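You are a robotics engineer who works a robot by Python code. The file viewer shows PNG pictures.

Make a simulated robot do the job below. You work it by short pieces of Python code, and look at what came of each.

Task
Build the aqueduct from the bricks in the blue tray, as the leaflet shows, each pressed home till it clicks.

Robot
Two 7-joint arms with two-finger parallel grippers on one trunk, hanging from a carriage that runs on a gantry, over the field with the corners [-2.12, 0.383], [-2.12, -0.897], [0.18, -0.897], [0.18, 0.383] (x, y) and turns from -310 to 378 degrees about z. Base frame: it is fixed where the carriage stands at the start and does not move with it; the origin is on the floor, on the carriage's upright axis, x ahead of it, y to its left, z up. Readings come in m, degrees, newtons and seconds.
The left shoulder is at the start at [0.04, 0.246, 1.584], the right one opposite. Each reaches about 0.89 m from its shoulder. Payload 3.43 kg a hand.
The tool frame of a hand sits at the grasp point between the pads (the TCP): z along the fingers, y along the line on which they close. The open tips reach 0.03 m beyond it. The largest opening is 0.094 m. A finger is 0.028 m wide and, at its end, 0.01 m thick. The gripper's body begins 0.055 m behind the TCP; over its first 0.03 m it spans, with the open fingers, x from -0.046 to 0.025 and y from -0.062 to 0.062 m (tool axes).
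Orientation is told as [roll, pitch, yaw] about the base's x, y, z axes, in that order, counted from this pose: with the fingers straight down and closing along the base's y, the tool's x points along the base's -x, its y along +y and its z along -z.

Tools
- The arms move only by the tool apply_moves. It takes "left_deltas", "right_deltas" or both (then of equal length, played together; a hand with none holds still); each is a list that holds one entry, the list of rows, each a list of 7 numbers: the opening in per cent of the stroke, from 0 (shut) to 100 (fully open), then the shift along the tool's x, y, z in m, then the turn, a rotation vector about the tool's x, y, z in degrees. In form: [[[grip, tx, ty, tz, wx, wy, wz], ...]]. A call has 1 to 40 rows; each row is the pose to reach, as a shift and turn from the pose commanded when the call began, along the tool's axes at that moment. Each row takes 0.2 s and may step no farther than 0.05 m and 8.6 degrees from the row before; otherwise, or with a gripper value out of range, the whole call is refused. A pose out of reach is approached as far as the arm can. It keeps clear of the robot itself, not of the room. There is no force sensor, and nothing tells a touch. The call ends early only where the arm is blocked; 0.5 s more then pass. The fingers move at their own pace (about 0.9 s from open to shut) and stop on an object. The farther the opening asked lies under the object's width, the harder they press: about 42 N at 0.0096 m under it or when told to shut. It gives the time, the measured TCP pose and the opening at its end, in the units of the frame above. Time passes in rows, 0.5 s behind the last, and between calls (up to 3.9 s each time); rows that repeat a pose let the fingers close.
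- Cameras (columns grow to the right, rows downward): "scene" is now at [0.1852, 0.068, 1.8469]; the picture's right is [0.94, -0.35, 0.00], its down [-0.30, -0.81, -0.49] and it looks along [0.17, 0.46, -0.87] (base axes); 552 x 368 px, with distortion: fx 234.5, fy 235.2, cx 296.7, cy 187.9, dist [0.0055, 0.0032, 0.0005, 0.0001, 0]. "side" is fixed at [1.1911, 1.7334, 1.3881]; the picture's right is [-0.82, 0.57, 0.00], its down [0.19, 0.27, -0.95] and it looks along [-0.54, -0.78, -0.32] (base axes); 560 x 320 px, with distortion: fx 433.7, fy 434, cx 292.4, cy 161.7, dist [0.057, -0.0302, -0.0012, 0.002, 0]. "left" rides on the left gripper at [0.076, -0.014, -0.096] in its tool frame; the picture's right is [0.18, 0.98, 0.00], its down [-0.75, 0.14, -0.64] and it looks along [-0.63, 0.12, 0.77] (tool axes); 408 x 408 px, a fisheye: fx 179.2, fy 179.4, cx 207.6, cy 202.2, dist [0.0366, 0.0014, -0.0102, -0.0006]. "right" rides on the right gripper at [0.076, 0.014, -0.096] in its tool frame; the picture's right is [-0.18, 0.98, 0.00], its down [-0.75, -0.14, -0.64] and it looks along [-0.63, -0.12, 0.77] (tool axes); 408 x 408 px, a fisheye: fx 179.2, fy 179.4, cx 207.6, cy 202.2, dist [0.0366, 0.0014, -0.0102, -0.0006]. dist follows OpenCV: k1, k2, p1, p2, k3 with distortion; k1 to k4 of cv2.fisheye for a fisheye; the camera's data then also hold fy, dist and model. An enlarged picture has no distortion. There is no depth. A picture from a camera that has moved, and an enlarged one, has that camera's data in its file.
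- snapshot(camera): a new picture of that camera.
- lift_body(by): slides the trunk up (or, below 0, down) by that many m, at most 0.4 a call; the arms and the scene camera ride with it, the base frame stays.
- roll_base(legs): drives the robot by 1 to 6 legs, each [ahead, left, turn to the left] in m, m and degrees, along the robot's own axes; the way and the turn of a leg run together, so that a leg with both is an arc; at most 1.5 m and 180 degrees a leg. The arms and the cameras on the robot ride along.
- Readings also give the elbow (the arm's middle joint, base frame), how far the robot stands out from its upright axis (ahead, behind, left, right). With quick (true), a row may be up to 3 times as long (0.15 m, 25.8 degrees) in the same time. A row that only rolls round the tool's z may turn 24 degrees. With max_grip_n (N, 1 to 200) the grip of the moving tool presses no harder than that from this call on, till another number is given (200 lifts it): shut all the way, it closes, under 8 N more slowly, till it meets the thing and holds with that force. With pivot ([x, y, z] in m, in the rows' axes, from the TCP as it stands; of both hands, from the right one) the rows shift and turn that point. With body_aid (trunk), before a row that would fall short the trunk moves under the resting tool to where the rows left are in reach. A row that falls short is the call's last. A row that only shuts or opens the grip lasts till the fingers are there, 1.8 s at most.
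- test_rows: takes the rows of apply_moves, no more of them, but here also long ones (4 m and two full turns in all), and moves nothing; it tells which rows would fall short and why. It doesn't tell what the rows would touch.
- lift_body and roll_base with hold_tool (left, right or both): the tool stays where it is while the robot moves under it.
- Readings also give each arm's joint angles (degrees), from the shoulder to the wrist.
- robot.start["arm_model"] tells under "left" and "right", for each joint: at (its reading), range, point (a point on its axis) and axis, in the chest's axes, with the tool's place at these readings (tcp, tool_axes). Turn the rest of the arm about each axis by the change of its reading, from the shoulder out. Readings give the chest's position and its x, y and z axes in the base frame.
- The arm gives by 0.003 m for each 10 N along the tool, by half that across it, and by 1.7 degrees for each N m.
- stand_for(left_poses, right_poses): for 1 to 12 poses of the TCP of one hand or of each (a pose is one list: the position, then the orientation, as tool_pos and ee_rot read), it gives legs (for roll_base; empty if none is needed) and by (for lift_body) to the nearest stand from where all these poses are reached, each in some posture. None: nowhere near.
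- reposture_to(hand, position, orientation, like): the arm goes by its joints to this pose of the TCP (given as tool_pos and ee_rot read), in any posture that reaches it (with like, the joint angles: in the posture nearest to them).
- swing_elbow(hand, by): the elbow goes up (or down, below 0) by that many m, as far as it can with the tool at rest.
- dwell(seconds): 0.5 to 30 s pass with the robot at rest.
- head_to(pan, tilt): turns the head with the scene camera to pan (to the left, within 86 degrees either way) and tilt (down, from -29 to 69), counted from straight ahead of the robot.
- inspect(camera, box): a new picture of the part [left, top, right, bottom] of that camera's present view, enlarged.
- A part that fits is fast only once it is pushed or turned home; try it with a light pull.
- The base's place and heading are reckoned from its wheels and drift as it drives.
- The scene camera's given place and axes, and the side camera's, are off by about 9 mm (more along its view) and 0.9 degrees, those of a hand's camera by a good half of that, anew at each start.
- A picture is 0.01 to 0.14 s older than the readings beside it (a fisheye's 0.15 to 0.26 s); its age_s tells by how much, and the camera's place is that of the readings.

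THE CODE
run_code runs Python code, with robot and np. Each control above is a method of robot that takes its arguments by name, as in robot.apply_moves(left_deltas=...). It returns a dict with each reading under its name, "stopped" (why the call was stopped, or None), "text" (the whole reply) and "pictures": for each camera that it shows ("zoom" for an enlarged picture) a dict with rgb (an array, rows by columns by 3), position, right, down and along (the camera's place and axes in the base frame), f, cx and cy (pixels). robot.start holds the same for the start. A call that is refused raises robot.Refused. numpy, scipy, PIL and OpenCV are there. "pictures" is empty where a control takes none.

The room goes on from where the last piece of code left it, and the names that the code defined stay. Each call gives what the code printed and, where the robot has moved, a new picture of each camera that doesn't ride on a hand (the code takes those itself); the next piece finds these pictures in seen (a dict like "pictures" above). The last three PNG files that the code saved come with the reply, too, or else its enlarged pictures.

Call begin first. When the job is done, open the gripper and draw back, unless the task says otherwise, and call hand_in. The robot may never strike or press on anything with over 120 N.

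Request:
begin()

```text
The code runs in /workdir/runs/start0.
time: 0.0
left_tool_pos: [0.2252, 0.3217, 1.1265]
left_ee_rot: [0.0, -0.1, 0.0]
left_width: 0.094
left_joint angles: [-34.0, 1.8, 6.4, 133.3, 27.9, -100.9, -31.8]
left_elbow: [-0.1246, 0.2584, 1.2879]
right_tool_pos: [0.4623, 0.0016, 1.1561]
right_ee_rot: [0.0, 0.1, 0.0]
right_width: 0.0942
right_joint angles: [16.7, -8.0, -31.9, 88.4, 7.7, -106.9, 25.3]
right_elbow: [0.1618, -0.1839, 1.2758]
trunk travel left (down, up): [-0.737, 0.044]
robot x, y, heading: [0.0042, 0.0007, 0.2]
stands out: [0.515, 0.19, 0.383, 0.311]
chest position: [-0.0009, 0.0, 1.585]
chest axes: [[1.0, 0.0, 0.0], [0.0, 1.0, 0.0], [0.0, 0.0, 1.0]]
head pan, tilt: [69.6, 60.4]
at 0 s; pictures: scene, side
```

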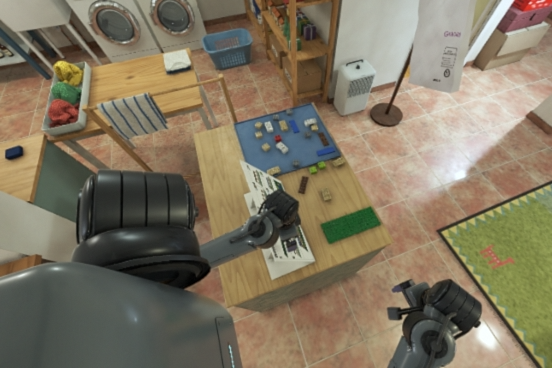

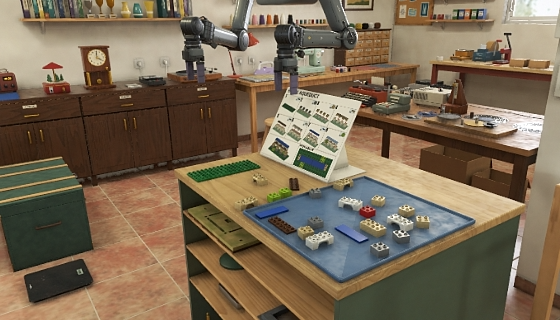

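```python
print(robot.start.keys())
print(robot.start['text'])
for k,v in robot.start['pictures'].items():
    print(k,{a:b for a,b in v.items() if a!='rgb'})
print(robot.start['arm_model'])
r=robot.inspect(camera='side',box=[255,85,365,190])
r=robot.inspect(camera='side',box=[230,165,480,290])
r=robot.inspect(camera='scene',box=[225,95,395,260])
```

```text
dict_keys(['stopped', 'text', 'time', 'left_tool_pos', 'left_ee_rot', 'left_width', 'left_joint angles', 'left_elbow', 'right_tool_pos', 'right_ee_rot', 'right_width', 'right_joint angles', 'right_elbow', 'trunk travel left (down, up)', 'robot x, y, heading', 'stands out', 'chest position', 'chest axes', 'head pan, tilt', 'pictures', 'arm_model'])
time: 0.0
left_tool_pos: [0.2252, 0.3217, 1.1265]
left_ee_rot: [0.0, -0.1, 0.0]
left_width: 0.094
left_joint angles: [-34.0, 1.8, 6.4, 133.3, 27.9, -100.9, -31.8]
left_elbow: [-0.1246, 0.2584, 1.2879]
right_tool_pos: [0.4623, 0.0016, 1.1561]
right_ee_rot: [0.0, 0.1, 0.0]
right_width: 0.0942
right_joint angles: [16.7, -8.0, -31.9, 88.4, 7.7, -106.9, 25.3]
right_elbow: [0.1618, -0.1839, 1.2758]
trunk travel left (down, up): [-0.737, 0.044]
robot x, y, heading: [0.0042, 0.0007, 0.2]
stands out: [0.515, 0.19, 0.383, 0.311]
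chest position: [-0.0009, 0.0, 1.585]
chest axes: [[1.0, 0.0, 0.0], [0.0, 1.0, 0.0], [0.0, 0.0, 1.0]]
head pan, tilt: [69.6, 60.4]
scene {'position': array([0.1852, 0.068 , 1.8469]), 'right': array([ 0.9375, -0.348 ,  0.    ]), 'down': array([-0.3024, -0.8148, -0.4946]), 'along': array([ 0.1721,  0.4637, -0.8691]), 'f': 234.5, 'cx': 296.7, 'cy': 187.9, 'fy': 235.2, 'dist': array([0.0055, 0.0032, 0.0005, 0.0001, 0.    ]), 'model': 'radial', 'age_s': 0.03}
right {'position': array([0.386 , 0.0153, 1.2523]), 'right': array([ 1.843e-01,  9.829e-01, -3.000e-04]), 'down': array([ 0.7535, -0.141 ,  0.6421]), 'along': array([ 0.631 , -0.1185, -0.7666]), 'f': 179.2, 'cx': 207.6, 'cy': 202.2, 'fy': 179.4, 'dist': array([ 0.0366,  0.0014, -0.0102, -0.0006]), 'model': 'fisheye', 'age_s': 0.197}
left {'position': array([0.1486, 0.3067, 1.2223]), 'right': array([-1.843e-01,  9.829e-01, -9.000e-04]), 'down': array([0.753 , 0.1417, 0.6426]), 'along': array([ 0.6317,  0.1177, -0.7662]), 'f': 179.2, 'cx': 207.6, 'cy': 202.2, 'fy': 179.4, 'dist': array([ 0.0366,  0.0014, -0.0102, -0.0006]), 'model': 'fisheye', 'age_s': 0.212}
side {'position': array([1.1911, 1.7334, 1.3881]), 'right': array([-0.8192,  0.5735,  0.    ]), 'down': array([ 0.1858,  0.2654, -0.9461]), 'along': array([-0.5426, -0.775 , -0.324 ]), 'f': 433.7, 'cx': 292.4, 'cy': 161.7, 'fy': 434.0, 'dist': array([ 0.057 , -0.0302, -0.0012,  0.002 ,  0.    ]), 'model': 'radial', 'age_s': 0.063}
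{'left': {'at': [-33.97, 1.8, 6.4, 133.29, 27.93, -100.85, -31.82], 'range': [[-66.0, 170.0], [-23.0, 147.0], [-147.0, 147.0], [2.0, 144.0], [-84.0, 84.0], [-115.0, 115.0], [-172.0, 172.0]], 'point': [[0.04, 0.1732, 0.0], [0.04, 0.2462, 0.0], [-0.0168, 0.2494, -0.0842], [-0.1234, 0.2603, -0.2981], [0.1602, 0.2803, -0.2817], [0.2254, 0.3207, -0.267], [0.2254, 0.3207, -0.322]], 'axis': [[0.0, -1.0, 0.0], [0.8294, 0.0, -0.5587], [0.5584, -0.0314, 0.8289], [0.075, -0.9933, -0.0882], [-0.16, -0.0992, 0.9821], [0.5273, -0.8497, 0.0], [0.0, 0.0001, 1.0]], 'slides': [False, False, False, False, False, False, False], 'tcp': [0.2254, 0.3207, -0.457], 'tool_axes': [[-1.0, -0.0001, 0.0], [-0.0001, 1.0, -0.0001], [0.0, -0.0001, -1.0]]}, 'right': {'at': [16.69, -7.97, -31.91, 88.39, 7.74, -106.86, 25.31], 'range': [[-66.0, 170.0], [-23.0, 147.0], [-147.0, 147.0], [2.0, 144.0], [-84.0, 84.0], [-115.0, 115.0], [-172.0, 172.0]], 'point': [[0.04, -0.1732, 0.0], [0.04, -0.2462, 0.0], [0.0689, -0.2321, -0.0964], [0.1612, -0.1828, -0.3115], [0.3957, -0.0297, -0.2601], [0.4633, 0.0023, -0.2375], [0.4633, 0.0023, -0.2925]], 'axis': [[0.0, -1.0, 0.0], [-0.9578, 0.0, -0.2873], [0.2845, 0.1387, -0.9486], [0.5402, -0.8406, 0.0391], [0.2622, 0.124, -0.957], [0.4275, -0.904, 0.0], [0.0, 0.0, -1.0]], 'slides': [False, False, False, False, False, False, False], 'tcp': [0.4633, 0.0022, -0.4275], 'tool_axes': [[-1.0, 0.0, 0.0], [0.0, 1.0, 0.0], [0.0, 0.0, -1.0]]}}
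at 0 s; pictures: 002_zoom.png, 003_zoom.png, 004_zoom.png
```

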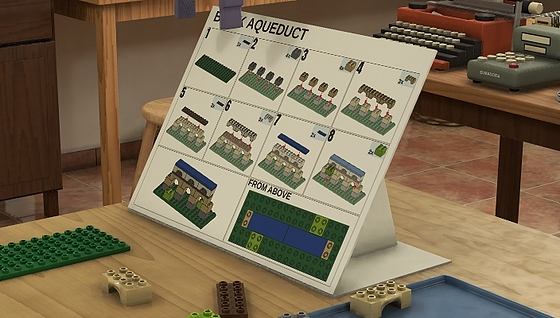

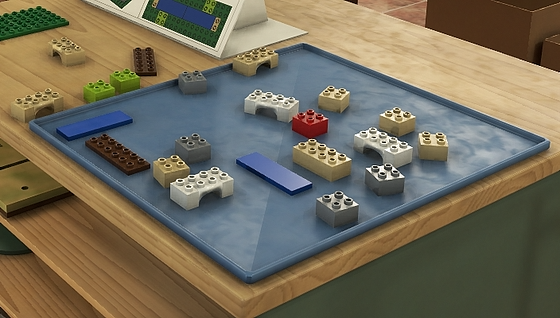

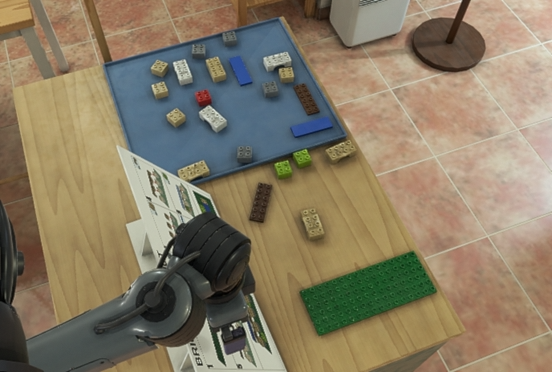

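```python
from PIL import Image
import cv2
def save(p,name,s=1):
    im=Image.fromarray(p['rgb'] if isinstance(p,dict) else p)
    if s!=1: im=im.resize((int(im.width*s),int(im.height*s)),Image.LANCZOS)
    im.save(name)
save(robot.start['pictures']['left'],'l.png',2)
save(robot.start['pictures']['right'],'r.png',2)
r=robot.inspect(camera='side',box=[270,90,365,140])
print(r['pictures']['zoom']['rgb'].shape,{a:b for a,b in r['pictures']['zoom'].items() if a!='rgb'})
save(r['pictures']['zoom'],'z.png',2)
```

```text
(318, 560, 3) {'position': array([1.1911, 1.7334, 1.3881]), 'right': array([-0.8192,  0.5735,  0.    ]), 'down': array([ 0.1858,  0.2654, -0.9461]), 'along': array([-0.5426, -0.775 , -0.324 ]), 'f': 2561.8, 'cx': 132.3, 'cy': 433.9, 'age_s': 0.063}
at 0 s; pictures: l.png, r.png, z.png
```

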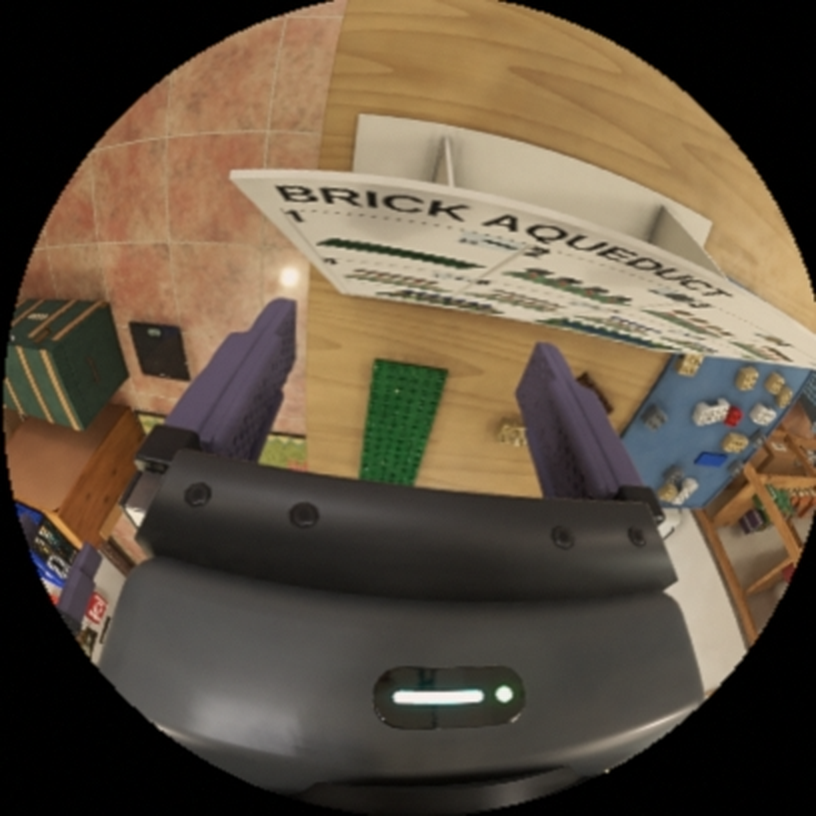

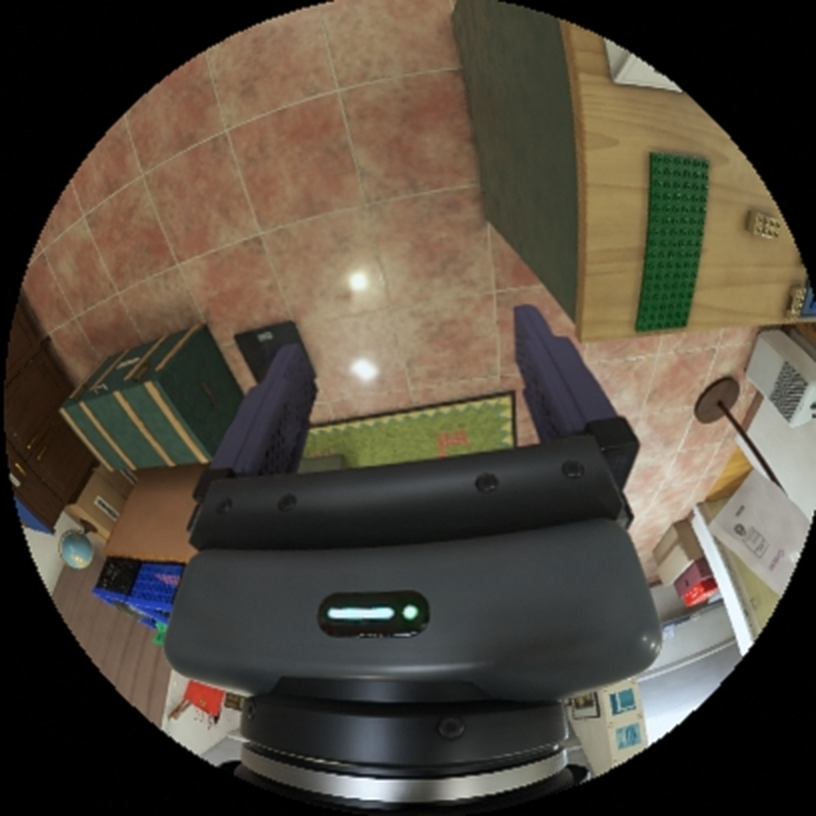

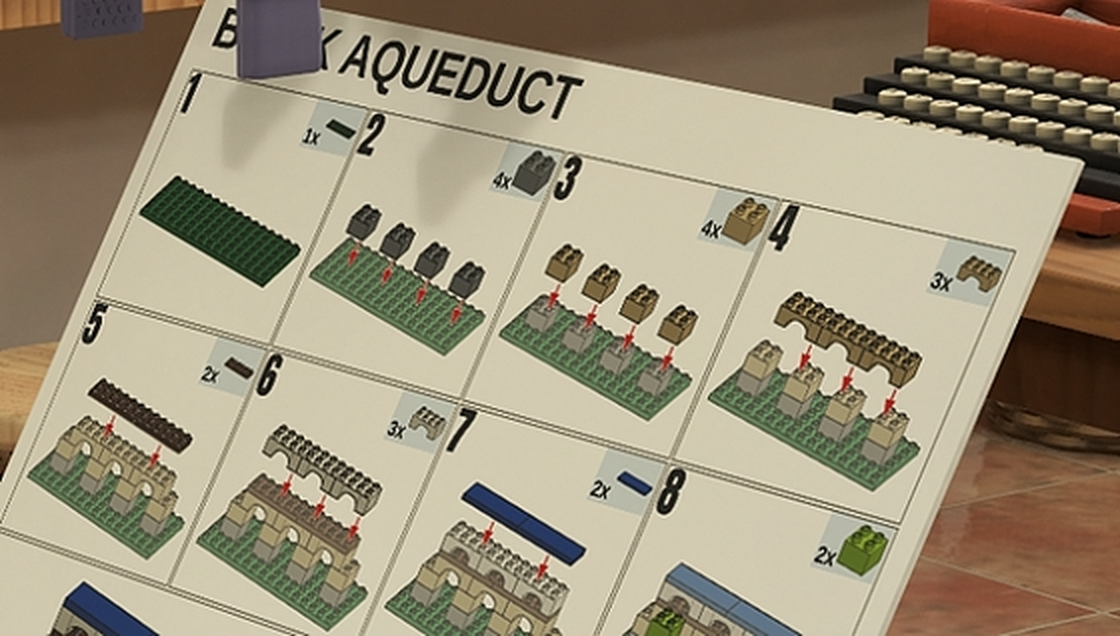

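```python
r=robot.inspect(camera='side',box=[255,130,348,183])
save(r['pictures']['zoom'],'z1.png',2.5)
r=robot.inspect(camera='side',box=[262,108,355,161])
save(r['pictures']['zoom'],'z2.png',2.5)
r=robot.inspect(camera='side',box=[180,150,320,230])
save(r['pictures']['zoom'],'z3.png',2)
```

```text
at 0 s; pictures: z1.png, z2.png, z3.png
```

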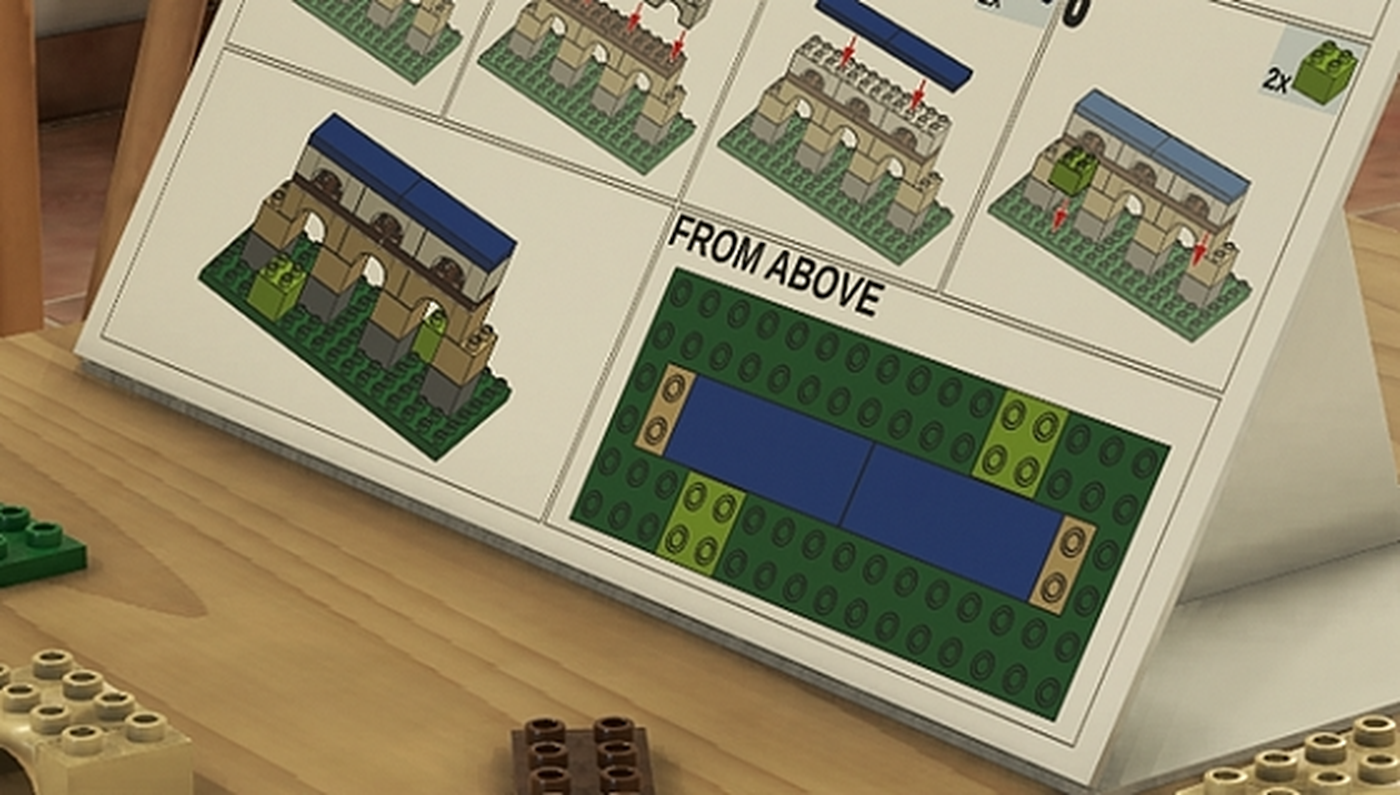

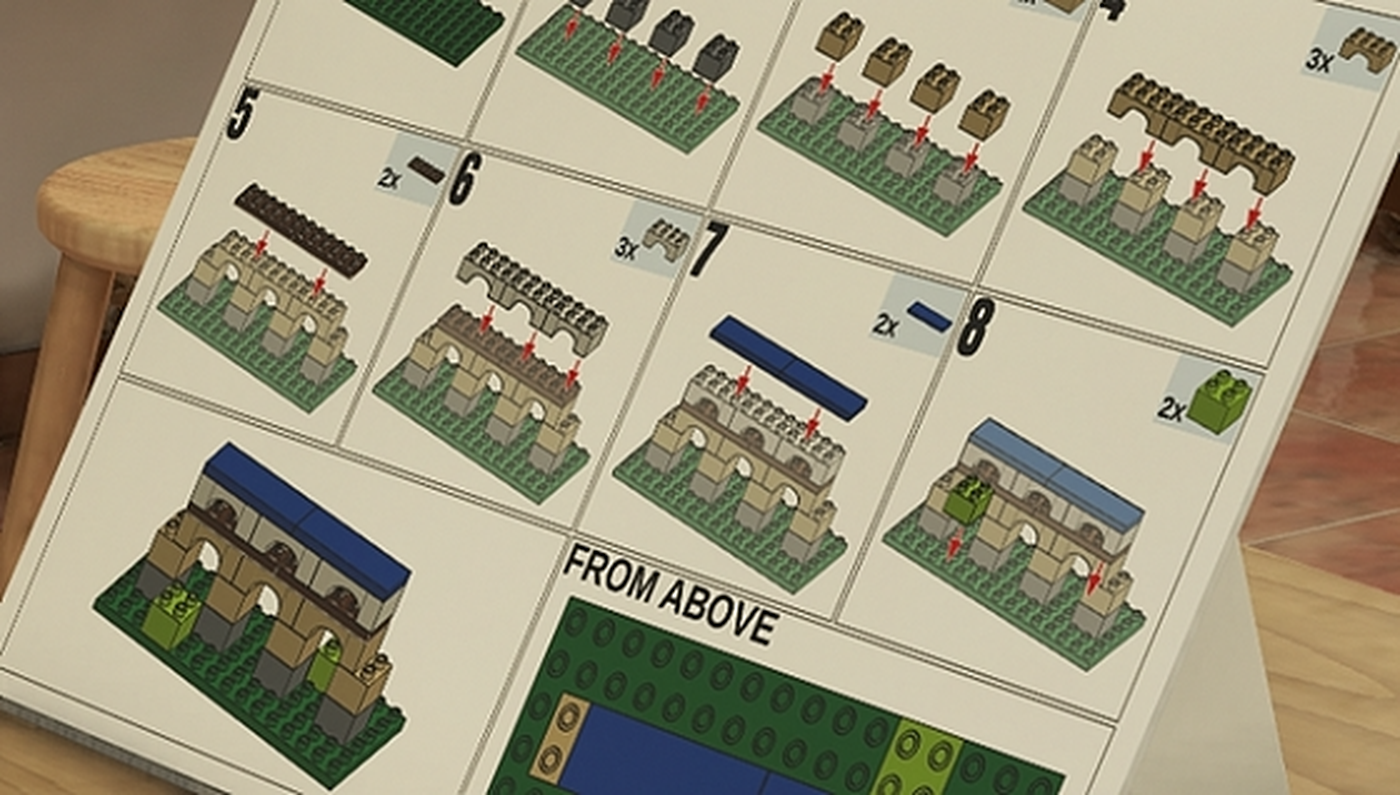

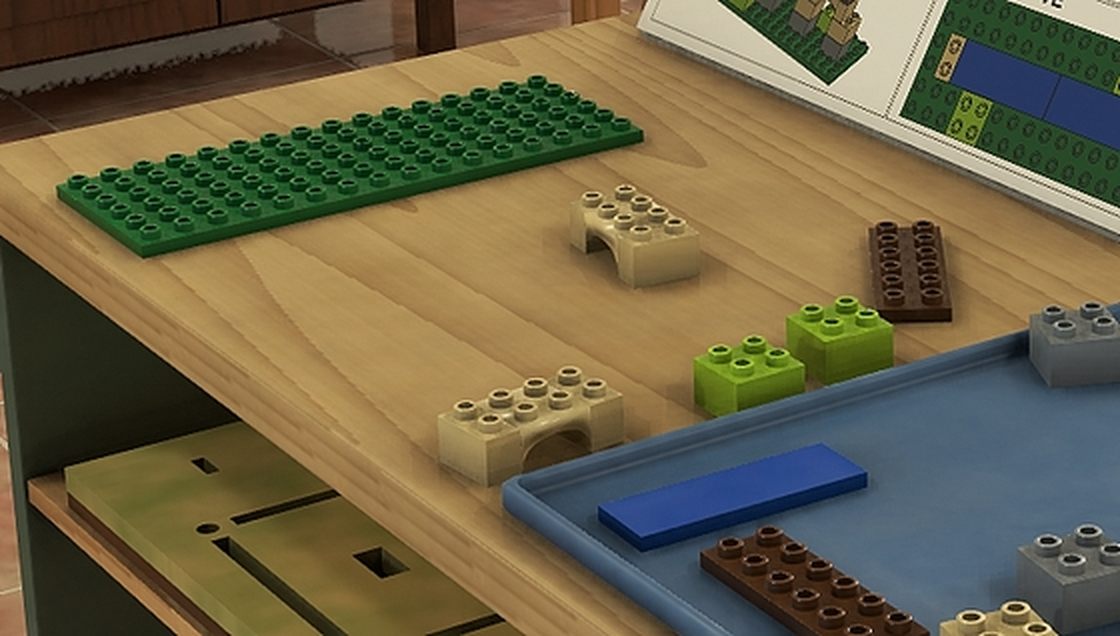

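```python
from scipy.spatial.transform import Rotation as Rot
from scipy.optimize import least_squares
np.set_printoptions(precision=4,suppress=True,linewidth=150)
def camR(p):
    R=np.array([p['right'],p['down'],p['along']]).T
    u,s,vt=np.linalg.svd(R); return u@vt
def Kmat(p): return np.array([[p['f'],0,p['cx']],[0,p.get('fy',p['f']),p['cy']],[0,0,1.]])
def ray_c(p,uv):
    uv=np.asarray(uv,float).reshape(-1,1,2)
    m=p.get('model')
    if m=='fisheye': n=cv2.fisheye.undistortPoints(uv,Kmat(p),np.asarray(p['dist'],float))
    elif m=='radial': n=cv2.undistortPoints(uv,Kmat(p),np.asarray(p['dist'],float))
    else: n=cv2.undistortPoints(uv,Kmat(p),None)
    n=n.reshape(-1,2); d=np.c_[n,np.ones(len(n))]
    return d/np.linalg.norm(d,axis=1)[:,None]
def ray(p,uv): return ray_c(p,uv)@camR(p).T
def onz(p,uv,z):
    d=ray(p,uv); o=np.array(p['position'])
    return o+d*((z-o[2])/d[:,2])[:,None]
def proj(p,X):
    X=np.asarray(X,float).reshape(-1,3)
    c=(X-np.array(p['position']))@camR(p)
    m=p.get('model')
    if m=='fisheye':
        r=np.hypot(c[:,0],c[:,1]); th=np.arctan2(r,c[:,2]); k=p['dist']
        td=th*(1+k[0]*th**2+k[1]*th**4+k[2]*th**6+k[3]*th**8)
        s=td/np.maximum(r,1e-12)
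        return np.c_[p['f']*c[:,0]*s+p['cx'],p['fy']*c[:,1]*s+p['cy']]
    if m=='radial':
        return cv2.projectPoints(c,np.zeros(3),np.zeros(3),Kmat(p),np.asarray(p['dist'],float))[0].reshape(-1,2)
    return np.c_[p['f']*c[:,0]/c[:,2]+p['cx'],p['f']*c[:,1]/c[:,2]+p['cy']]
def tri(obs):
    A=np.zeros((3,3));b=np.zeros(3)
    for p,uv in obs:
        d=ray(p,uv)[0];M=np.eye(3)-np.outer(d,d);A+=M;b+=M@np.array(p['position'])
    X=np.linalg.solve(A,b)
    return X,[float(np.linalg.norm(np.cross(ray(p,uv)[0],X-p['position']))) for p,uv in obs]
S=robot.start['pictures']
sc,sd=S['scene'],S['side']
print('plate c1',tri([(sc,(371,208)),(sd,(198,181)),(S['right'],(343,164))]))
print('plate c2',tri([(sc,(329,243)),(sd,(245,160)),(S['right'],(325,77))]))
print('table c',tri([(sc,(391,241)),(sd,(174,170)),(S['right'],(291,168))]))
print('red',tri([(sc,(278,138)),(sd,(368,210))]))
print('leaf top R',tri([(sc,(240,160)),(sd,(362,102))]))
print('leaf top L',tri([(sc,(272,279)),(sd,(288,88)),(S['left'],(116,87))]))
print('leaf bot L',tri([(sc,(314,261)),(sd,(260,154)),(S['left'],(170,146))]))
print('tray far',tri([(sc,(312,103)),(sd,(342,283))]), tri([(sc,(236,123)),(sd,(475,222))]))
```

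```text
plate c1 (array([0.6607, 0.3867, 0.8372]), [0.01500562185481177, 0.00962306559133582, 0.005524265039433822])
plate c2 (array([0.4122, 0.2945, 0.8388]), [0.009162904983939872, 0.00037685514007741413, 0.009358680135737155])
table c (array([0.6722, 0.2123, 0.8244]), [0.012598445544922548, 0.0017509024398467898, 0.013273763644843891])
red (array([0.3862, 0.9362, 0.8591]), [0.011219615919330794, 0.011219615919330586])
leaf top R (array([0.1639, 0.6683, 1.0987]), [0.005828647309399178, 0.00582864730939942])
leaf top L (array([0.1574, 0.2182, 1.0789]), [0.016281894556421882, 0.009829818791050531, 0.017872809666226744])
leaf bot L (array([0.3227, 0.2511, 0.8348]), [0.008222151898895826, 0.004308421351004757, 0.005025702151702162])
tray far (array([0.6695, 1.1431, 0.848 ]), [0.015478863669063139, 0.015478863669063364]) (array([0.1953, 1.1418, 0.8497]), [0.012440646443944759, 0.012440646443944502])
at 0 s; pictures: none, as the robot has not moved
```

```python
import time,datetime
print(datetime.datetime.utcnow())
R0=np.diag([-1.,1,-1])
def rpy2R(rpy): return Rot.from_euler('xyz',rpy,degrees=True).as_matrix()@R0
def R2rpy(R): return Rot.from_matrix(R@R0.T).as_euler('xyz',degrees=True)
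def Rz(a): return Rot.from_euler('z',a,degrees=True).as_matrix()
def down(yaw): return Rz(yaw)@R0
last=dict(robot.start)
def upd(r):
    for k,v in r.items():
        if k not in('pictures',): last[k]=v
    if r.get('stopped'): print('STOPPED:',r['stopped'])
    return r
def meas(h): return np.array(last[h+'_tool_pos'],float),rpy2R(last[h+'_ee_rot'])
cmd={h:meas(h) for h in('left','right')}
grip={'left':100.,'right':100.}
def resync(h=None):
    for k in ([h] if h else ['left','right']): cmd[k]=meas(k)
def mkrows(h,wps,step=0.04,astep=8.0,g=None):
    p0,Rs=cmd[h]; rows=[]; pp,Rp=p0,Rs
    g=grip[h] if g is None else g
    for p,R in wps:
        p=np.asarray(p,float)
        rv=Rot.from_matrix(Rp.T@R).as_rotvec()
        ang=np.degrees(np.linalg.norm(rv))
        a=astep
        n=max(1,int(np.ceil(np.linalg.norm(p-pp)/step-1e-9)),int(np.ceil(ang/a)))
        for i in range(1,n+1):
            pi=pp+(p-pp)*i/n; Ri=Rp@Rot.from_rotvec(rv*i/n).as_matrix()
            rows.append((pi,Ri))
        pp,Rp=p,R
    return rows
def torows(h,poses,g):
    p0,Rs=cmd[h]
    return [[float(g)]+[float(x) for x in Rs.T@(p-p0)]+[float(x) for x in np.degrees(Rot.from_matrix(Rs.T@R).as_rotvec())] for p,R in poses]
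def go(h,wps,g=None,step=0.04,astep=8.0,hold=0,**kw):
    if g is not None: grip[h]=float(g)
    poses=mkrows(h,wps,step,astep); poses+= [poses[-1]]*hold
    while poses:
        # keep each call under 170 degrees of turn
        n=0
        while n<min(40,len(poses)) and np.degrees(Rot.from_matrix(cmd[h][1].T@poses[n][1]).magnitude())<170: n+=1
        ch,poses=poses[:n],poses[n:]
        r=upd(robot.apply_moves(**{h+'_deltas':[torows(h,ch,grip[h])]},**kw))
        cmd[h]=ch[-1]
        if r.get('stopped') or 'short' in r['text']:
            print(r['text']); raise RuntimeError('stopped')
    return r
def test(h,wps):
    poses=mkrows(h,wps,0.15,25)
    return robot.test_rows(**{h+'_deltas':[torows(h,poses,grip[h])]})['text']
def st(h):
    p,R=meas(h);print(h,'pos',p,'rpy',np.array(last[h+'_ee_rot']),'err mm',np.round((p-cmd[h][0])*1000,1),'w',last[h+'_width'],'q',last[h+'_joint angles'],'elb',last[h+'_elbow'])
r=go('left',[([0.28,0.32,1.17],down(0))])
print(r['text'],r['pictures'].keys())
print(robot.stand_for(left_poses=[[0.5,1.08,0.86,0,0,0],[0.3,1.05,0.86,0,0,0],[0.62,0.85,0.86,0,0,0],[0.64,0.34,0.86,0,0,0],[0.43,0.34,0.86,0,0,0],[0.43,0.34,1.05,0,0,0]])['text'])
```

```text
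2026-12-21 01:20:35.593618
time: 0.7
left_tool_pos: [0.2286, 0.3204, 1.1284]
left_ee_rot: [0.0, -0.1, 0.0]
left_width: 0.094
left_joint angles: [-33.6, 2.2, 6.3, 133.4, 27.8, -101.4, -31.4]
left_elbow: [-0.1239, 0.264, 1.2842]
left hand out of reach, approached as far as the arm can: row 1 (row 1: the arm would meet the robot's body; short by 0.031 m and 0.0 degrees)
right_tool_pos: [0.4623, 0.0017, 1.1561]
right_ee_rot: [0.0, 0.1, 0.0]
right_width: 0.0942
right_joint angles: [16.7, -8.0, -31.9, 88.4, 7.7, -106.9, 25.3]
right_elbow: [0.1618, -0.1839, 1.2758]
left joints allow a turn about the tool's z of: [120.0, 0.0]
trunk travel left (down, up): [-0.737, 0.044]
robot x, y, heading: [0.0042, 0.0007, 0.2]
stands out: [0.515, 0.187, 0.383, 0.311]
chest position: [-0.0009, 0.0, 1.5849]
chest axes: [[1.0, 0.0, 0.0], [0.0, 1.0, 0.0], [0.0, 0.0, 1.0]]
head pan, tilt: [69.6, 60.4]
Traceback (most recent call last):
  File "code5", line 55, in <module>
    r=go('left',[([0.28,0.32,1.17],down(0))])
  File "code5", line 48, in go
    print(r['text']); raise RuntimeError('stopped')
                      ^^^^^^^^^^^^^^^^^^^^^^^^^^^^^
RuntimeError: stopped
at 1 s; pictures: scene, side
```

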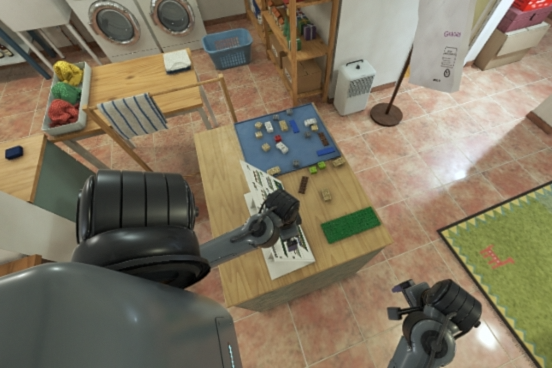

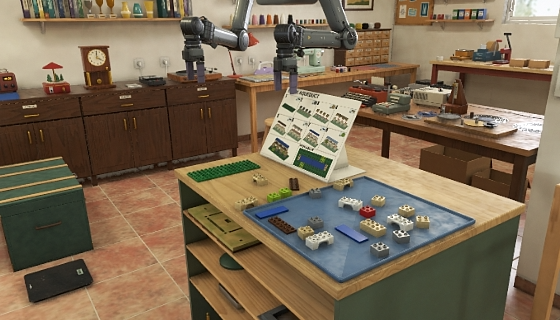

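```python
resync('left')
AM=robot.start['arm_model']
def fk(h,q,chest=None):
    m=AM[h]; T=np.eye(4); pts=[]
    for i in range(7):
        a=np.array(m['axis'][i]);a=a/np.linalg.norm(a);p=np.array(m['point'][i])
        pts.append(T[:3,:3]@p+T[:3,3])
        R=Rot.from_rotvec(a*np.radians(q[i]-m['at'][i])).as_matrix()
        M=np.eye(4);M[:3,:3]=R;M[:3,3]=p-R@p;T=T@M
    p=T[:3,:3]@np.array(m['tcp'])+T[:3,3]; R=T[:3,:3]@np.array(m['tool_axes']).T
    if chest is None: chest=(np.array(last['chest position']),np.array(last['chest axes']).T)
    c,C=chest
    return c+C@p,C@R,np.array([c+C@x for x in pts])
def ik(h,p,R,q0=None,chest=None,w=1e-4,qref=None):
    q0=np.array(last[h+'_joint angles'] if q0 is None else q0,float)
    rg=np.array(AM[h]['range']); qref=q0 if qref is None else np.array(qref,float)
    def f(q):
        a,B,_=fk(h,q,chest)
        return np.r_[a-p,0.3*Rot.from_matrix(B@R.T).as_rotvec(),w*(q-qref)*0.1]
    s=least_squares(f,np.clip(q0,rg[:,0]+2.1,rg[:,1]-2.1),bounds=(rg[:,0]+2,rg[:,1]-2),x_scale=50)
    return s.x,np.linalg.norm(s.fun[:6]),fk(h,s.x,chest)[2][3]
print(fk('left',last['left_joint angles']))
print(test('left',[([0.40,0.32,1.13],down(0)),([0.42,0.32,1.16],down(0))]))
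print(robot.stand_for(left_poses=[[0.5,1.08,0.86,0,0,0],[0.3,1.05,0.86,0,0,0],[0.62,0.85,0.86,0,0,0],[0.64,0.34,0.86,0,0,0],[0.43,0.34,0.86,0,0,0],[0.43,0.34,1.05,0,0,0]])['text'])
```

```text
(array([0.2266, 0.3208, 1.1301]), array([[-1.    ,  0.0003, -0.0001],
       [ 0.0003,  1.    ,  0.0002],
       [ 0.0001,  0.0002, -1.    ]]), array([[ 0.0391,  0.1732,  1.5849],
       [ 0.0391,  0.2462,  1.5849],
       [-0.0171,  0.2501,  1.5004],
       [-0.1223,  0.2626,  1.2858],
       [ 0.1613,  0.281 ,  1.3047],
       [ 0.2266,  0.3208,  1.3201],
       [ 0.2266,  0.3208,  1.2651]]))
left hand would fall short: row 1, 2, 3 (row 1: the arm would meet the robot's body; short by 0.085 m and 0.0 degrees; another posture of the arm reaches the last pose; with body_aid the robot looks for a place from which the rows are in reach)
legs: None
by: None
at 1 s; pictures: scene, side
```

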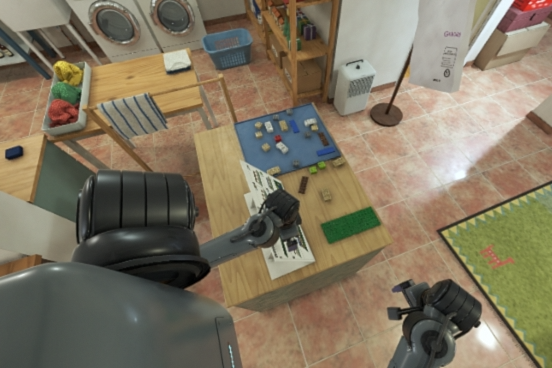

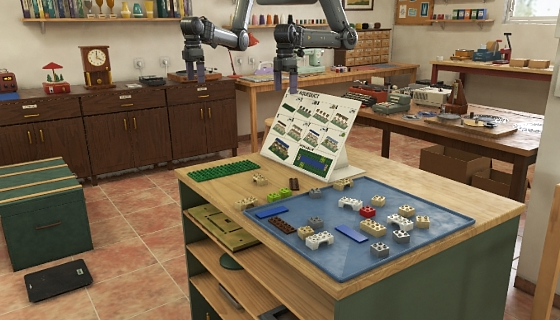

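```python
p,R=cmd['left']
for yaw in(-60,60,-90,90):
    print(yaw,test('left',[(p,down(yaw)),([0.42,0.32,1.16],down(yaw))]))
for ps in ([[0.5,1.08,0.86,0,0,0]],[[0.3,1.05,0.86,0,0,0]],[[0.62,0.85,0.86,0,0,0]],[[0.64,0.34,0.86,0,0,90],[0.43,0.34,0.86,0,0,90]],[[0.5,1.08,0.86,0,0,90],[0.64,0.34,0.86,0,0,0],[0.43,0.34,0.86,0,0,0]]):
    print(ps,robot.stand_for(left_poses=ps)['text'].replace('\n',' '),'| R',robot.stand_for(right_poses=ps)['text'].replace('\n',' '))
r=robot.inspect(camera='side',box=[160,0,380,120])
save(r['pictures']['zoom'],'z1.png',2)
```

```text
-60 every row is in reach
60 left hand would fall short: row 1, 2, 3, 4, 5 (row 1: the arm would meet the robot's body; short by 0.0 m and 19.0 degrees; another posture of the arm reaches the last pose; with body_aid the robot looks for a place from which the rows are in reach)
-90 every row is in reach
90 left hand would fall short: row 1, 2, 3, 4, 5, 6 (row 1: the arm would meet the robot's body; short by 0.0 m and 22.0 degrees; another posture of the arm reaches the last pose; with body_aid the robot looks for a place from which the rows are in reach)
[[0.5, 1.08, 0.86, 0, 0, 0]] legs: [[0.1802, 0.375, 0.0]] by: -0.3 | R legs: None by: None
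[[0.3, 1.05, 0.86, 0, 0, 0]] legs: [[0.1801, 0.3, 0.0]] by: -0.3 | R legs: [[-0.075, 0.375, 0.0], [0.0, 0.0, 90.0]] by: -0.5
[[0.62, 0.85, 0.86, 0, 0, 0]] legs: [[0.1801, 0.3, 0.0]] by: -0.3 | R legs: [[0.15, 0.375, 0.0], [0.0, 0.0, 90.0]] by: -0.3
[[0.64, 0.34, 0.86, 0, 0, 90], [0.43, 0.34, 0.86, 0, 0, 90]] legs: [[0.15, 0.075, 0.0]] by: -0.2 | R legs: [[0.1801, 0.3, 0.0]] by: -0.3
[[0.5, 1.08, 0.86, 0, 0, 90], [0.64, 0.34, 0.86, 0, 0, 0], [0.43, 0.34, 0.86, 0, 0, 0]] legs: [[0.1802, 0.375, 0.0], [0.0, 0.0, -15.0]] by: -0.3 | R legs: None by: None
at 1 s; pictures: scene, side, z1.png
```

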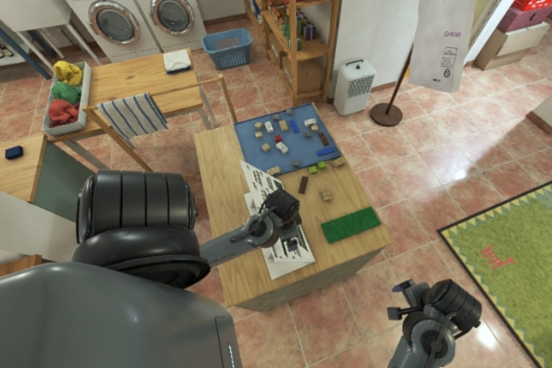

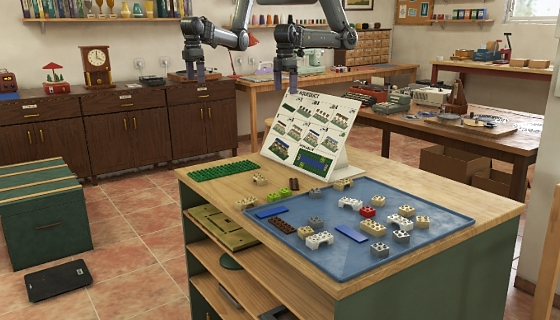

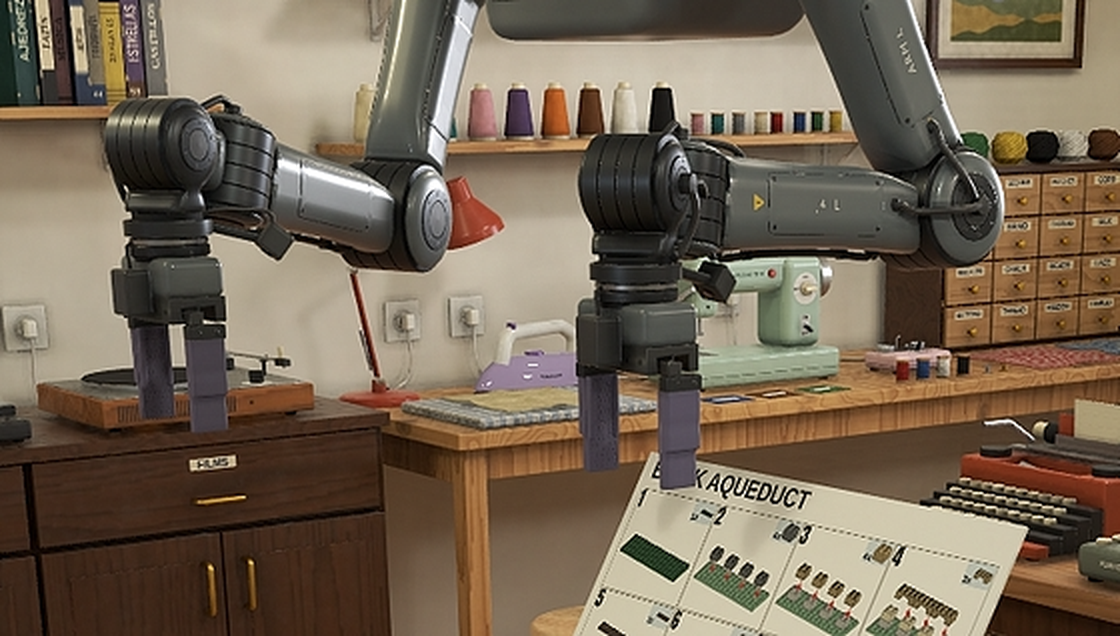

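```python
p,R=cmd['left']
go('left',[(p,down(-60)),([0.42,0.32,1.16],down(-60))]); st('left')
p,R=cmd['right']
for yaw in (0,30,60,-30):
    print(yaw,test('right',[(p+[0,0,-0.01],down(yaw)),([0.42,-0.33,1.14],down(yaw))]))
```

```text
left pos [0.4201 0.3201 1.1601] rpy [ -0.4   0.2 -60. ] err mm [0.1 0.1 0.1] w 0.094 q [1.3, 4.6, 5.7, 109.7, 11.7, -112.3, -76.8] elb [0.0805, 0.2763, 1.2469]
0 right hand would fall short: row 3, 4 (row 3: the arm would meet the robot's body; short by 0.082 m and 0.0 degrees; another posture of the arm reaches the last pose; with body_aid the robot looks for a place from which the rows are in reach)
30 right hand would fall short: row 2, 3, 4, 5 (row 2: the arm would meet the robot's body; short by 0.005 m and 15.0 degrees; another posture of the arm reaches the last pose; with body_aid the robot looks for a place from which the rows are in reach)
60 right hand would fall short: row 1, 2, 3, 4, 5, 6 (row 1: the arm would meet the robot's body; short by 0.001 m and 6.0 degrees; another posture of the arm reaches the last pose; with body_aid the robot looks for a place from which the rows are in reach)
-30 right hand would fall short: row 5 (row 5: the arm would meet the robot's body; short by 0.037 m and 0.0 degrees; another posture of the arm reaches the last pose; with body_aid the robot looks for a place from which the rows are in reach)
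at 4 s; pictures: scene, side
```

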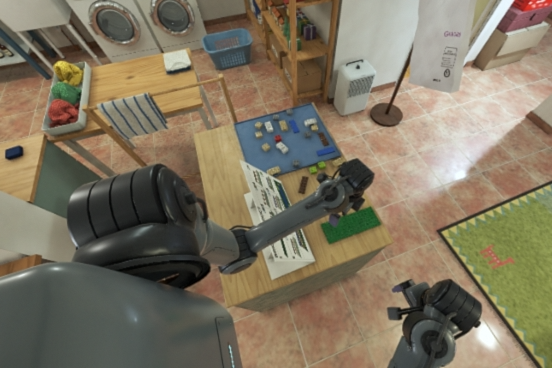

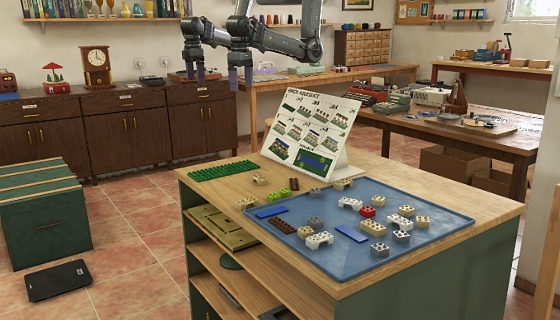

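```python
p,R=cmd['right']
w=[(p+[0,-0.05,-0.03],down(-20)),([0.40,-0.30,1.07],down(-30))]
t=test('right',w);print(t)
if 'every row' in t:
    go('right',w); st('right')
    r=upd(robot.roll_base(legs=[[0.175,0.375,0]])); print(r['text'])
    resync()
```

```text
every row is in reach
right pos [ 0.3996 -0.296   1.0709] rpy [  0.3  -0.2 -29.9] err mm [-0.4  4.   0.9] w 0.0942 q [-5.0, 1.3, 3.8, 102.4, 13.8, -97.6, 12.6] elb [0.0426, -0.2554, 1.2443]
time: 8.9
left_tool_pos: [0.5957, 0.6977, 1.1605]
left_ee_rot: [-0.1, 0.1, -60.2]
left_width: 0.094
left_joint angles: [1.2, 4.5, 5.9, 109.8, 11.7, -112.2, -76.9]
left_elbow: [0.2517, 0.6571, 1.2477]
right_tool_pos: [0.5726, 0.0821, 1.0695]
right_ee_rot: [0.1, 0.0, -30.2]
right_width: 0.0942
right_joint angles: [-5.0, 1.5, 3.6, 102.5, 13.9, -97.6, 12.8]
right_elbow: [0.2168, 0.1218, 1.244]
trunk travel left (down, up): [-0.737, 0.044]
robot x, y, heading: [0.1719, 0.3799, -0.3]
stands out: [0.482, 0.094, 0.405, 0.358]
chest position: [0.175, 0.3797, 1.5834]
chest axes: [[1.0, -0.0031, 0.0], [0.0031, 1.0, -0.0001], [0.0, 0.0001, 1.0]]
head pan, tilt: [69.6, 60.4]
at 9 s; pictures: scene, side
```

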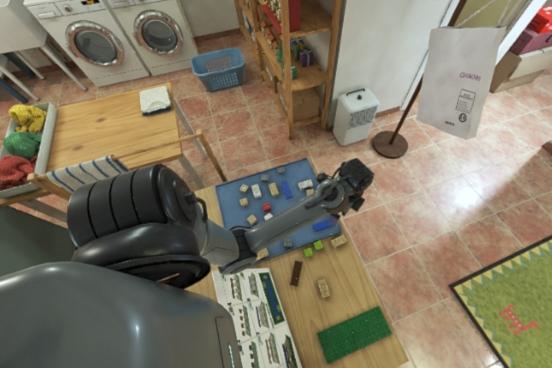

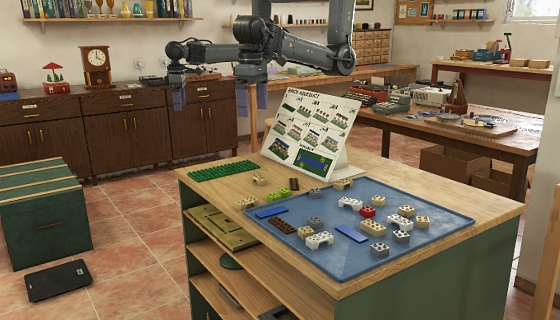

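```python
r=upd(robot.dwell(seconds=0.5)); resync(); st('left'); st('right')
a=robot.snapshot(camera='left');save(a['pictures']['left'],'l.png',2)
print(a.keys())
a=robot.snapshot(camera='right');save(a['pictures']['right'],'r.png',2)
pts={'far':[0.5,1.09,0.865],'farL':[0.29,1.03,0.865],'farR':[0.62,0.98,0.865],'archT':[0.27,0.73,0.865],'pl1':[0.63,0.35,0.875],'pl2':[0.43,0.33,0.875],'pl2hi':[0.43,0.33,1.0],'pl1hi':[0.63,0.35,1.0]}
for hd in(0,-15):
  for dz in(-0.1,-0.15,-0.2):
    ch=(np.array([0.175,0.38,1.5834+dz]),Rz(hd))
    print('hd',hd,'dz',dz)
    for k,p in pts.items():
        q,e,el=ik('left',np.array(p),down(0),q0=[20,30,0,60,0,-70,-20],chest=ch)
        print('  ',k,np.round(q),round(e,4),np.round(el,2))
```

```text
left pos [0.5959 0.6981 1.1605] rpy [ -0.1   0.1 -60.2] err mm [0. 0. 0.] w 0.094 q [1.2, 4.5, 5.8, 109.8, 11.7, -112.2, -76.9] elb [0.2537, 0.6551, 1.2455]
right pos [0.5728 0.0826 1.0695] rpy [  0.1   0.  -30.2] err mm [0. 0. 0.] w 0.0942 q [-5.0, 1.5, 3.6, 102.5, 13.9, -97.6, 12.8] elb [0.2141, 0.122, 1.2448]
dict_keys(['stopped', 'text', 'taken', 'pictures'])
hd 0 dz -0.1
   far [ 19.  36.  44.  25. -21. -62. -35.] 0.0 [0.32 0.84 1.24]
   farL [ -7.  10.  77.  71. -40. -76. -38.] 0.0 [0.18 0.72 1.16]
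   farR [ 26.  25.  31.  33. -14. -67. -26.] 0.0 [0.37 0.78 1.22]
   archT [-42. -16.  35. 111. -29. -65.  -9.] 0.0 [0.01 0.55 1.22]
   pl1 [ 17. -17. -28.  52.  24. -74.   9.] 0.0 [0.34 0.51 1.19]
   pl2 [ -5.  -3. -55.  83.  38. -80.  17.] 0.0 [0.2  0.58 1.15]
   pl2hi [   2.    6.  -62.  106.   20. -103.   42.] 0.0 [0.24 0.63 1.14]
   pl1hi [ 17. -10. -38.  78.  21. -98.  17.] 0.0 [0.33 0.55 1.17]
hd 0 dz -0.15
   far [ 14.  29.  53.  47. -23. -77. -36.] 0.0 [0.3  0.81 1.16]
   farL [ -0.   5.  83.  84. -26. -88. -57.] 0.0 [0.22 0.68 1.1 ]
   farR [ 21.  20.  37.  51. -13. -79. -29.] 0.0 [0.35 0.76 1.15]
   archT [-40. -21.  43. 120. -48. -71.   1.] 0.0 [0.02 0.52 1.17]
   pl1 [ 16. -13. -33.  65.  24. -85.  12.] 0.0 [0.33 0.53 1.13]
   pl2 [ -1.   3. -61.  93.  31. -91.  30.] 0.0 [0.22 0.62 1.09]
   pl2hi [   3.    5.  -61.  113.   15. -111.   47.] 0.0 [0.25 0.63 1.09]
   pl1hi [  18.   -8.  -39.   85.   19. -106.   21.] 0.0 [0.34 0.56 1.13]
hd 0 dz -0.2
   far [ 14.  25.  57.  60. -17. -88. -43.] 0.0 [0.3  0.79 1.1 ]
   farL [  2.   3.  84.  93. -16. -96. -68.] 0.0 [0.23 0.67 1.05]
   farR [ 20.  17.  39.  63.  -9. -89. -33.] 0.0 [0.35 0.75 1.09]
   archT [-53.  16.  25. 128. -72. -59.  65.] 0.0 [-0.03  0.73  1.17]
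   pl1 [ 16. -11. -37.  74.  22. -94.  16.] 0.0 [0.33 0.55 1.07]
   pl2 [  1.   5. -62. 102.  23. -99.  39.] 0.0 [0.24 0.63 1.04]
   pl2hi [  -1.    2.  -54.  118.   -0. -113.   54.] 0.0222 [0.23 0.61 1.04]
   pl1hi [  20.   -9.  -38.   91.   15. -113.   25.] 0.0 [0.35 0.55 1.08]
hd -15 dz -0.1
   far [ -1.  37.  70.  31. -29. -63. -33.] 0.0 [0.34 0.83 1.23]
   farL [-33.  18.  73.  61. -63. -48.   1.] 0.0 [0.16 0.78 1.22]
   farR [  9.  25.  57.  47. -18. -72. -28.] 0.0 [0.38 0.75 1.19]
   archT [-53. -15.  38. 110. -37. -53.  11.] 0.0 [0.02 0.6  1.26]
   pl1 [  8.  -8. -20.  70.  27. -79.  10.] 0.0 [0.34 0.53 1.16]
   pl2 [-11.   1. -47.  91.  43. -80.  19.] 0.0 [0.23 0.6  1.15]
   pl2hi [  -3.   13.  -55.  114.   22. -102.   49.] 0.0 [0.29 0.66 1.15]
   pl1hi [   9.    0.  -29.   92.   24. -101.   20.] 0.0 [0.35 0.57 1.15]
hd -15 dz -0.15
   far [  1.  29.  79.  52. -23. -79. -43.] 0.0 [0.34 0.79 1.15]
   farL [ -3.   6. 107.  81. -29. -87. -63.] 0.0 [0.27 0.68 1.1 ]
   farR [  9.  20.  61.  62. -13. -83. -35.] 0.0 [0.37 0.73 1.13]
   archT [-58. -13.  38. 119. -48. -54.  26.] 0.0 [0.   0.63 1.24]
   pl1 [  8.  -4. -25.  80.  27. -89.  14.] 0.0 [0.34 0.55 1.1 ]
   pl2 [ -6.   9. -54. 101.  35. -90.  34.] 0.0 [0.27 0.64 1.09]
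   pl2hi [  -2.   12.  -54.  121.   16. -111.   54.] 0.0 [0.3  0.65 1.1 ]
   pl1hi [  11.    2.  -29.   99.   21. -109.   24.] 0.0 [0.37 0.58 1.11]
hd -15 dz -0.2
   far [  3.  25.  82.  64. -16. -89. -51.] 0.0 [0.34 0.77 1.09]
   farL [  0.   6. 108.  91. -17. -96. -76.] 0.0 [0.28 0.67 1.05]
   farR [  9.  18.  62.  72.  -8. -92. -41.] 0.0 [0.37 0.72 1.08]
   archT [-64.  -7.  39. 128. -60. -53.  44.] 0.0 [-0.01  0.66  1.21]
   pl1 [  9.  -1. -28.  89.  25. -97.  18.] 0.0 [0.35 0.57 1.05]
   pl2 [ -4.  12. -55. 110.  26. -99.  45.] 0.0 [0.28 0.65 1.05]
   pl2hi [  -8.    8.  -46.  127.    0. -113.   61.] 0.0216 [0.26 0.64 1.04]
   pl1hi [  10.   -4.  -21.  105.    0. -113.   36.] 0.0145 [0.35 0.55 1.06]
at 9 s; pictures: scene, side, l.png, r.png
```

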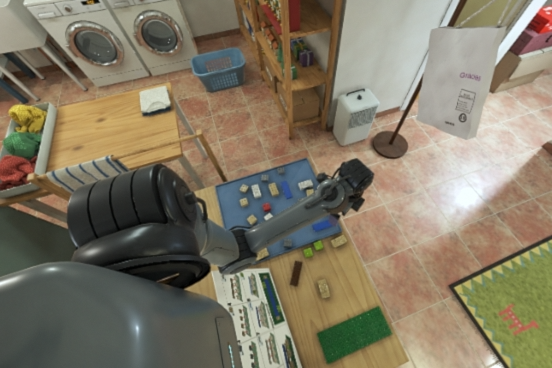

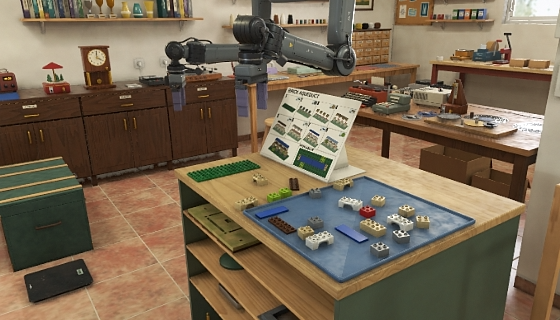

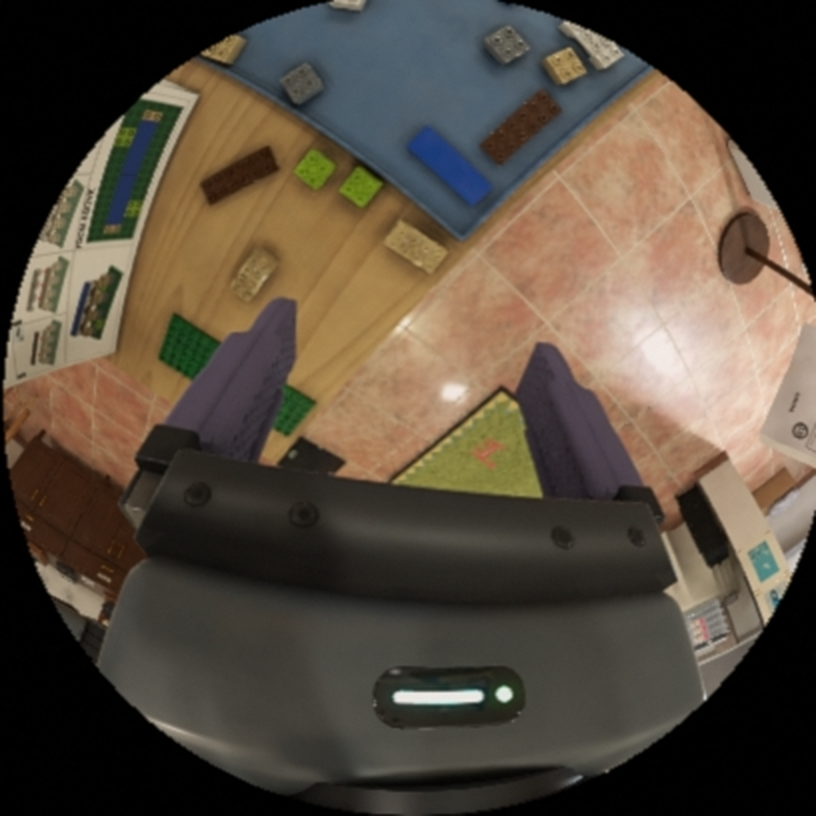

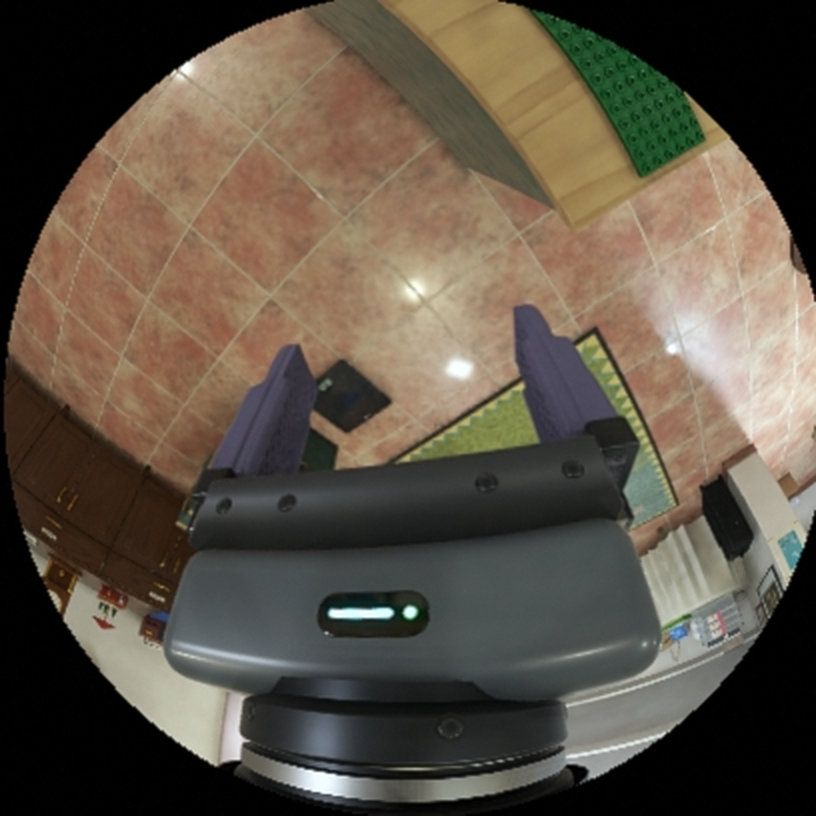

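```python
r=upd(robot.swing_elbow(hand='right',by=0.03)); st('right')
r=upd(robot.head_to(pan=20,tilt=69))
a=robot.snapshot(camera='scene');save(a['pictures']['scene'],'s.png',2)
sc2=a['pictures']['scene']
```

```text
right pos [0.5743 0.0818 1.0707] rpy [  0.2  -0.1 -30.3] err mm [ 1.5 -0.8  1.2] w 0.0942 q [0.0, 10.0, -12.1, 97.7, 61.9, -101.1, -19.1] elb [0.2432, 0.081, 1.2507]
at 12 s; pictures: scene, side, s.png
```

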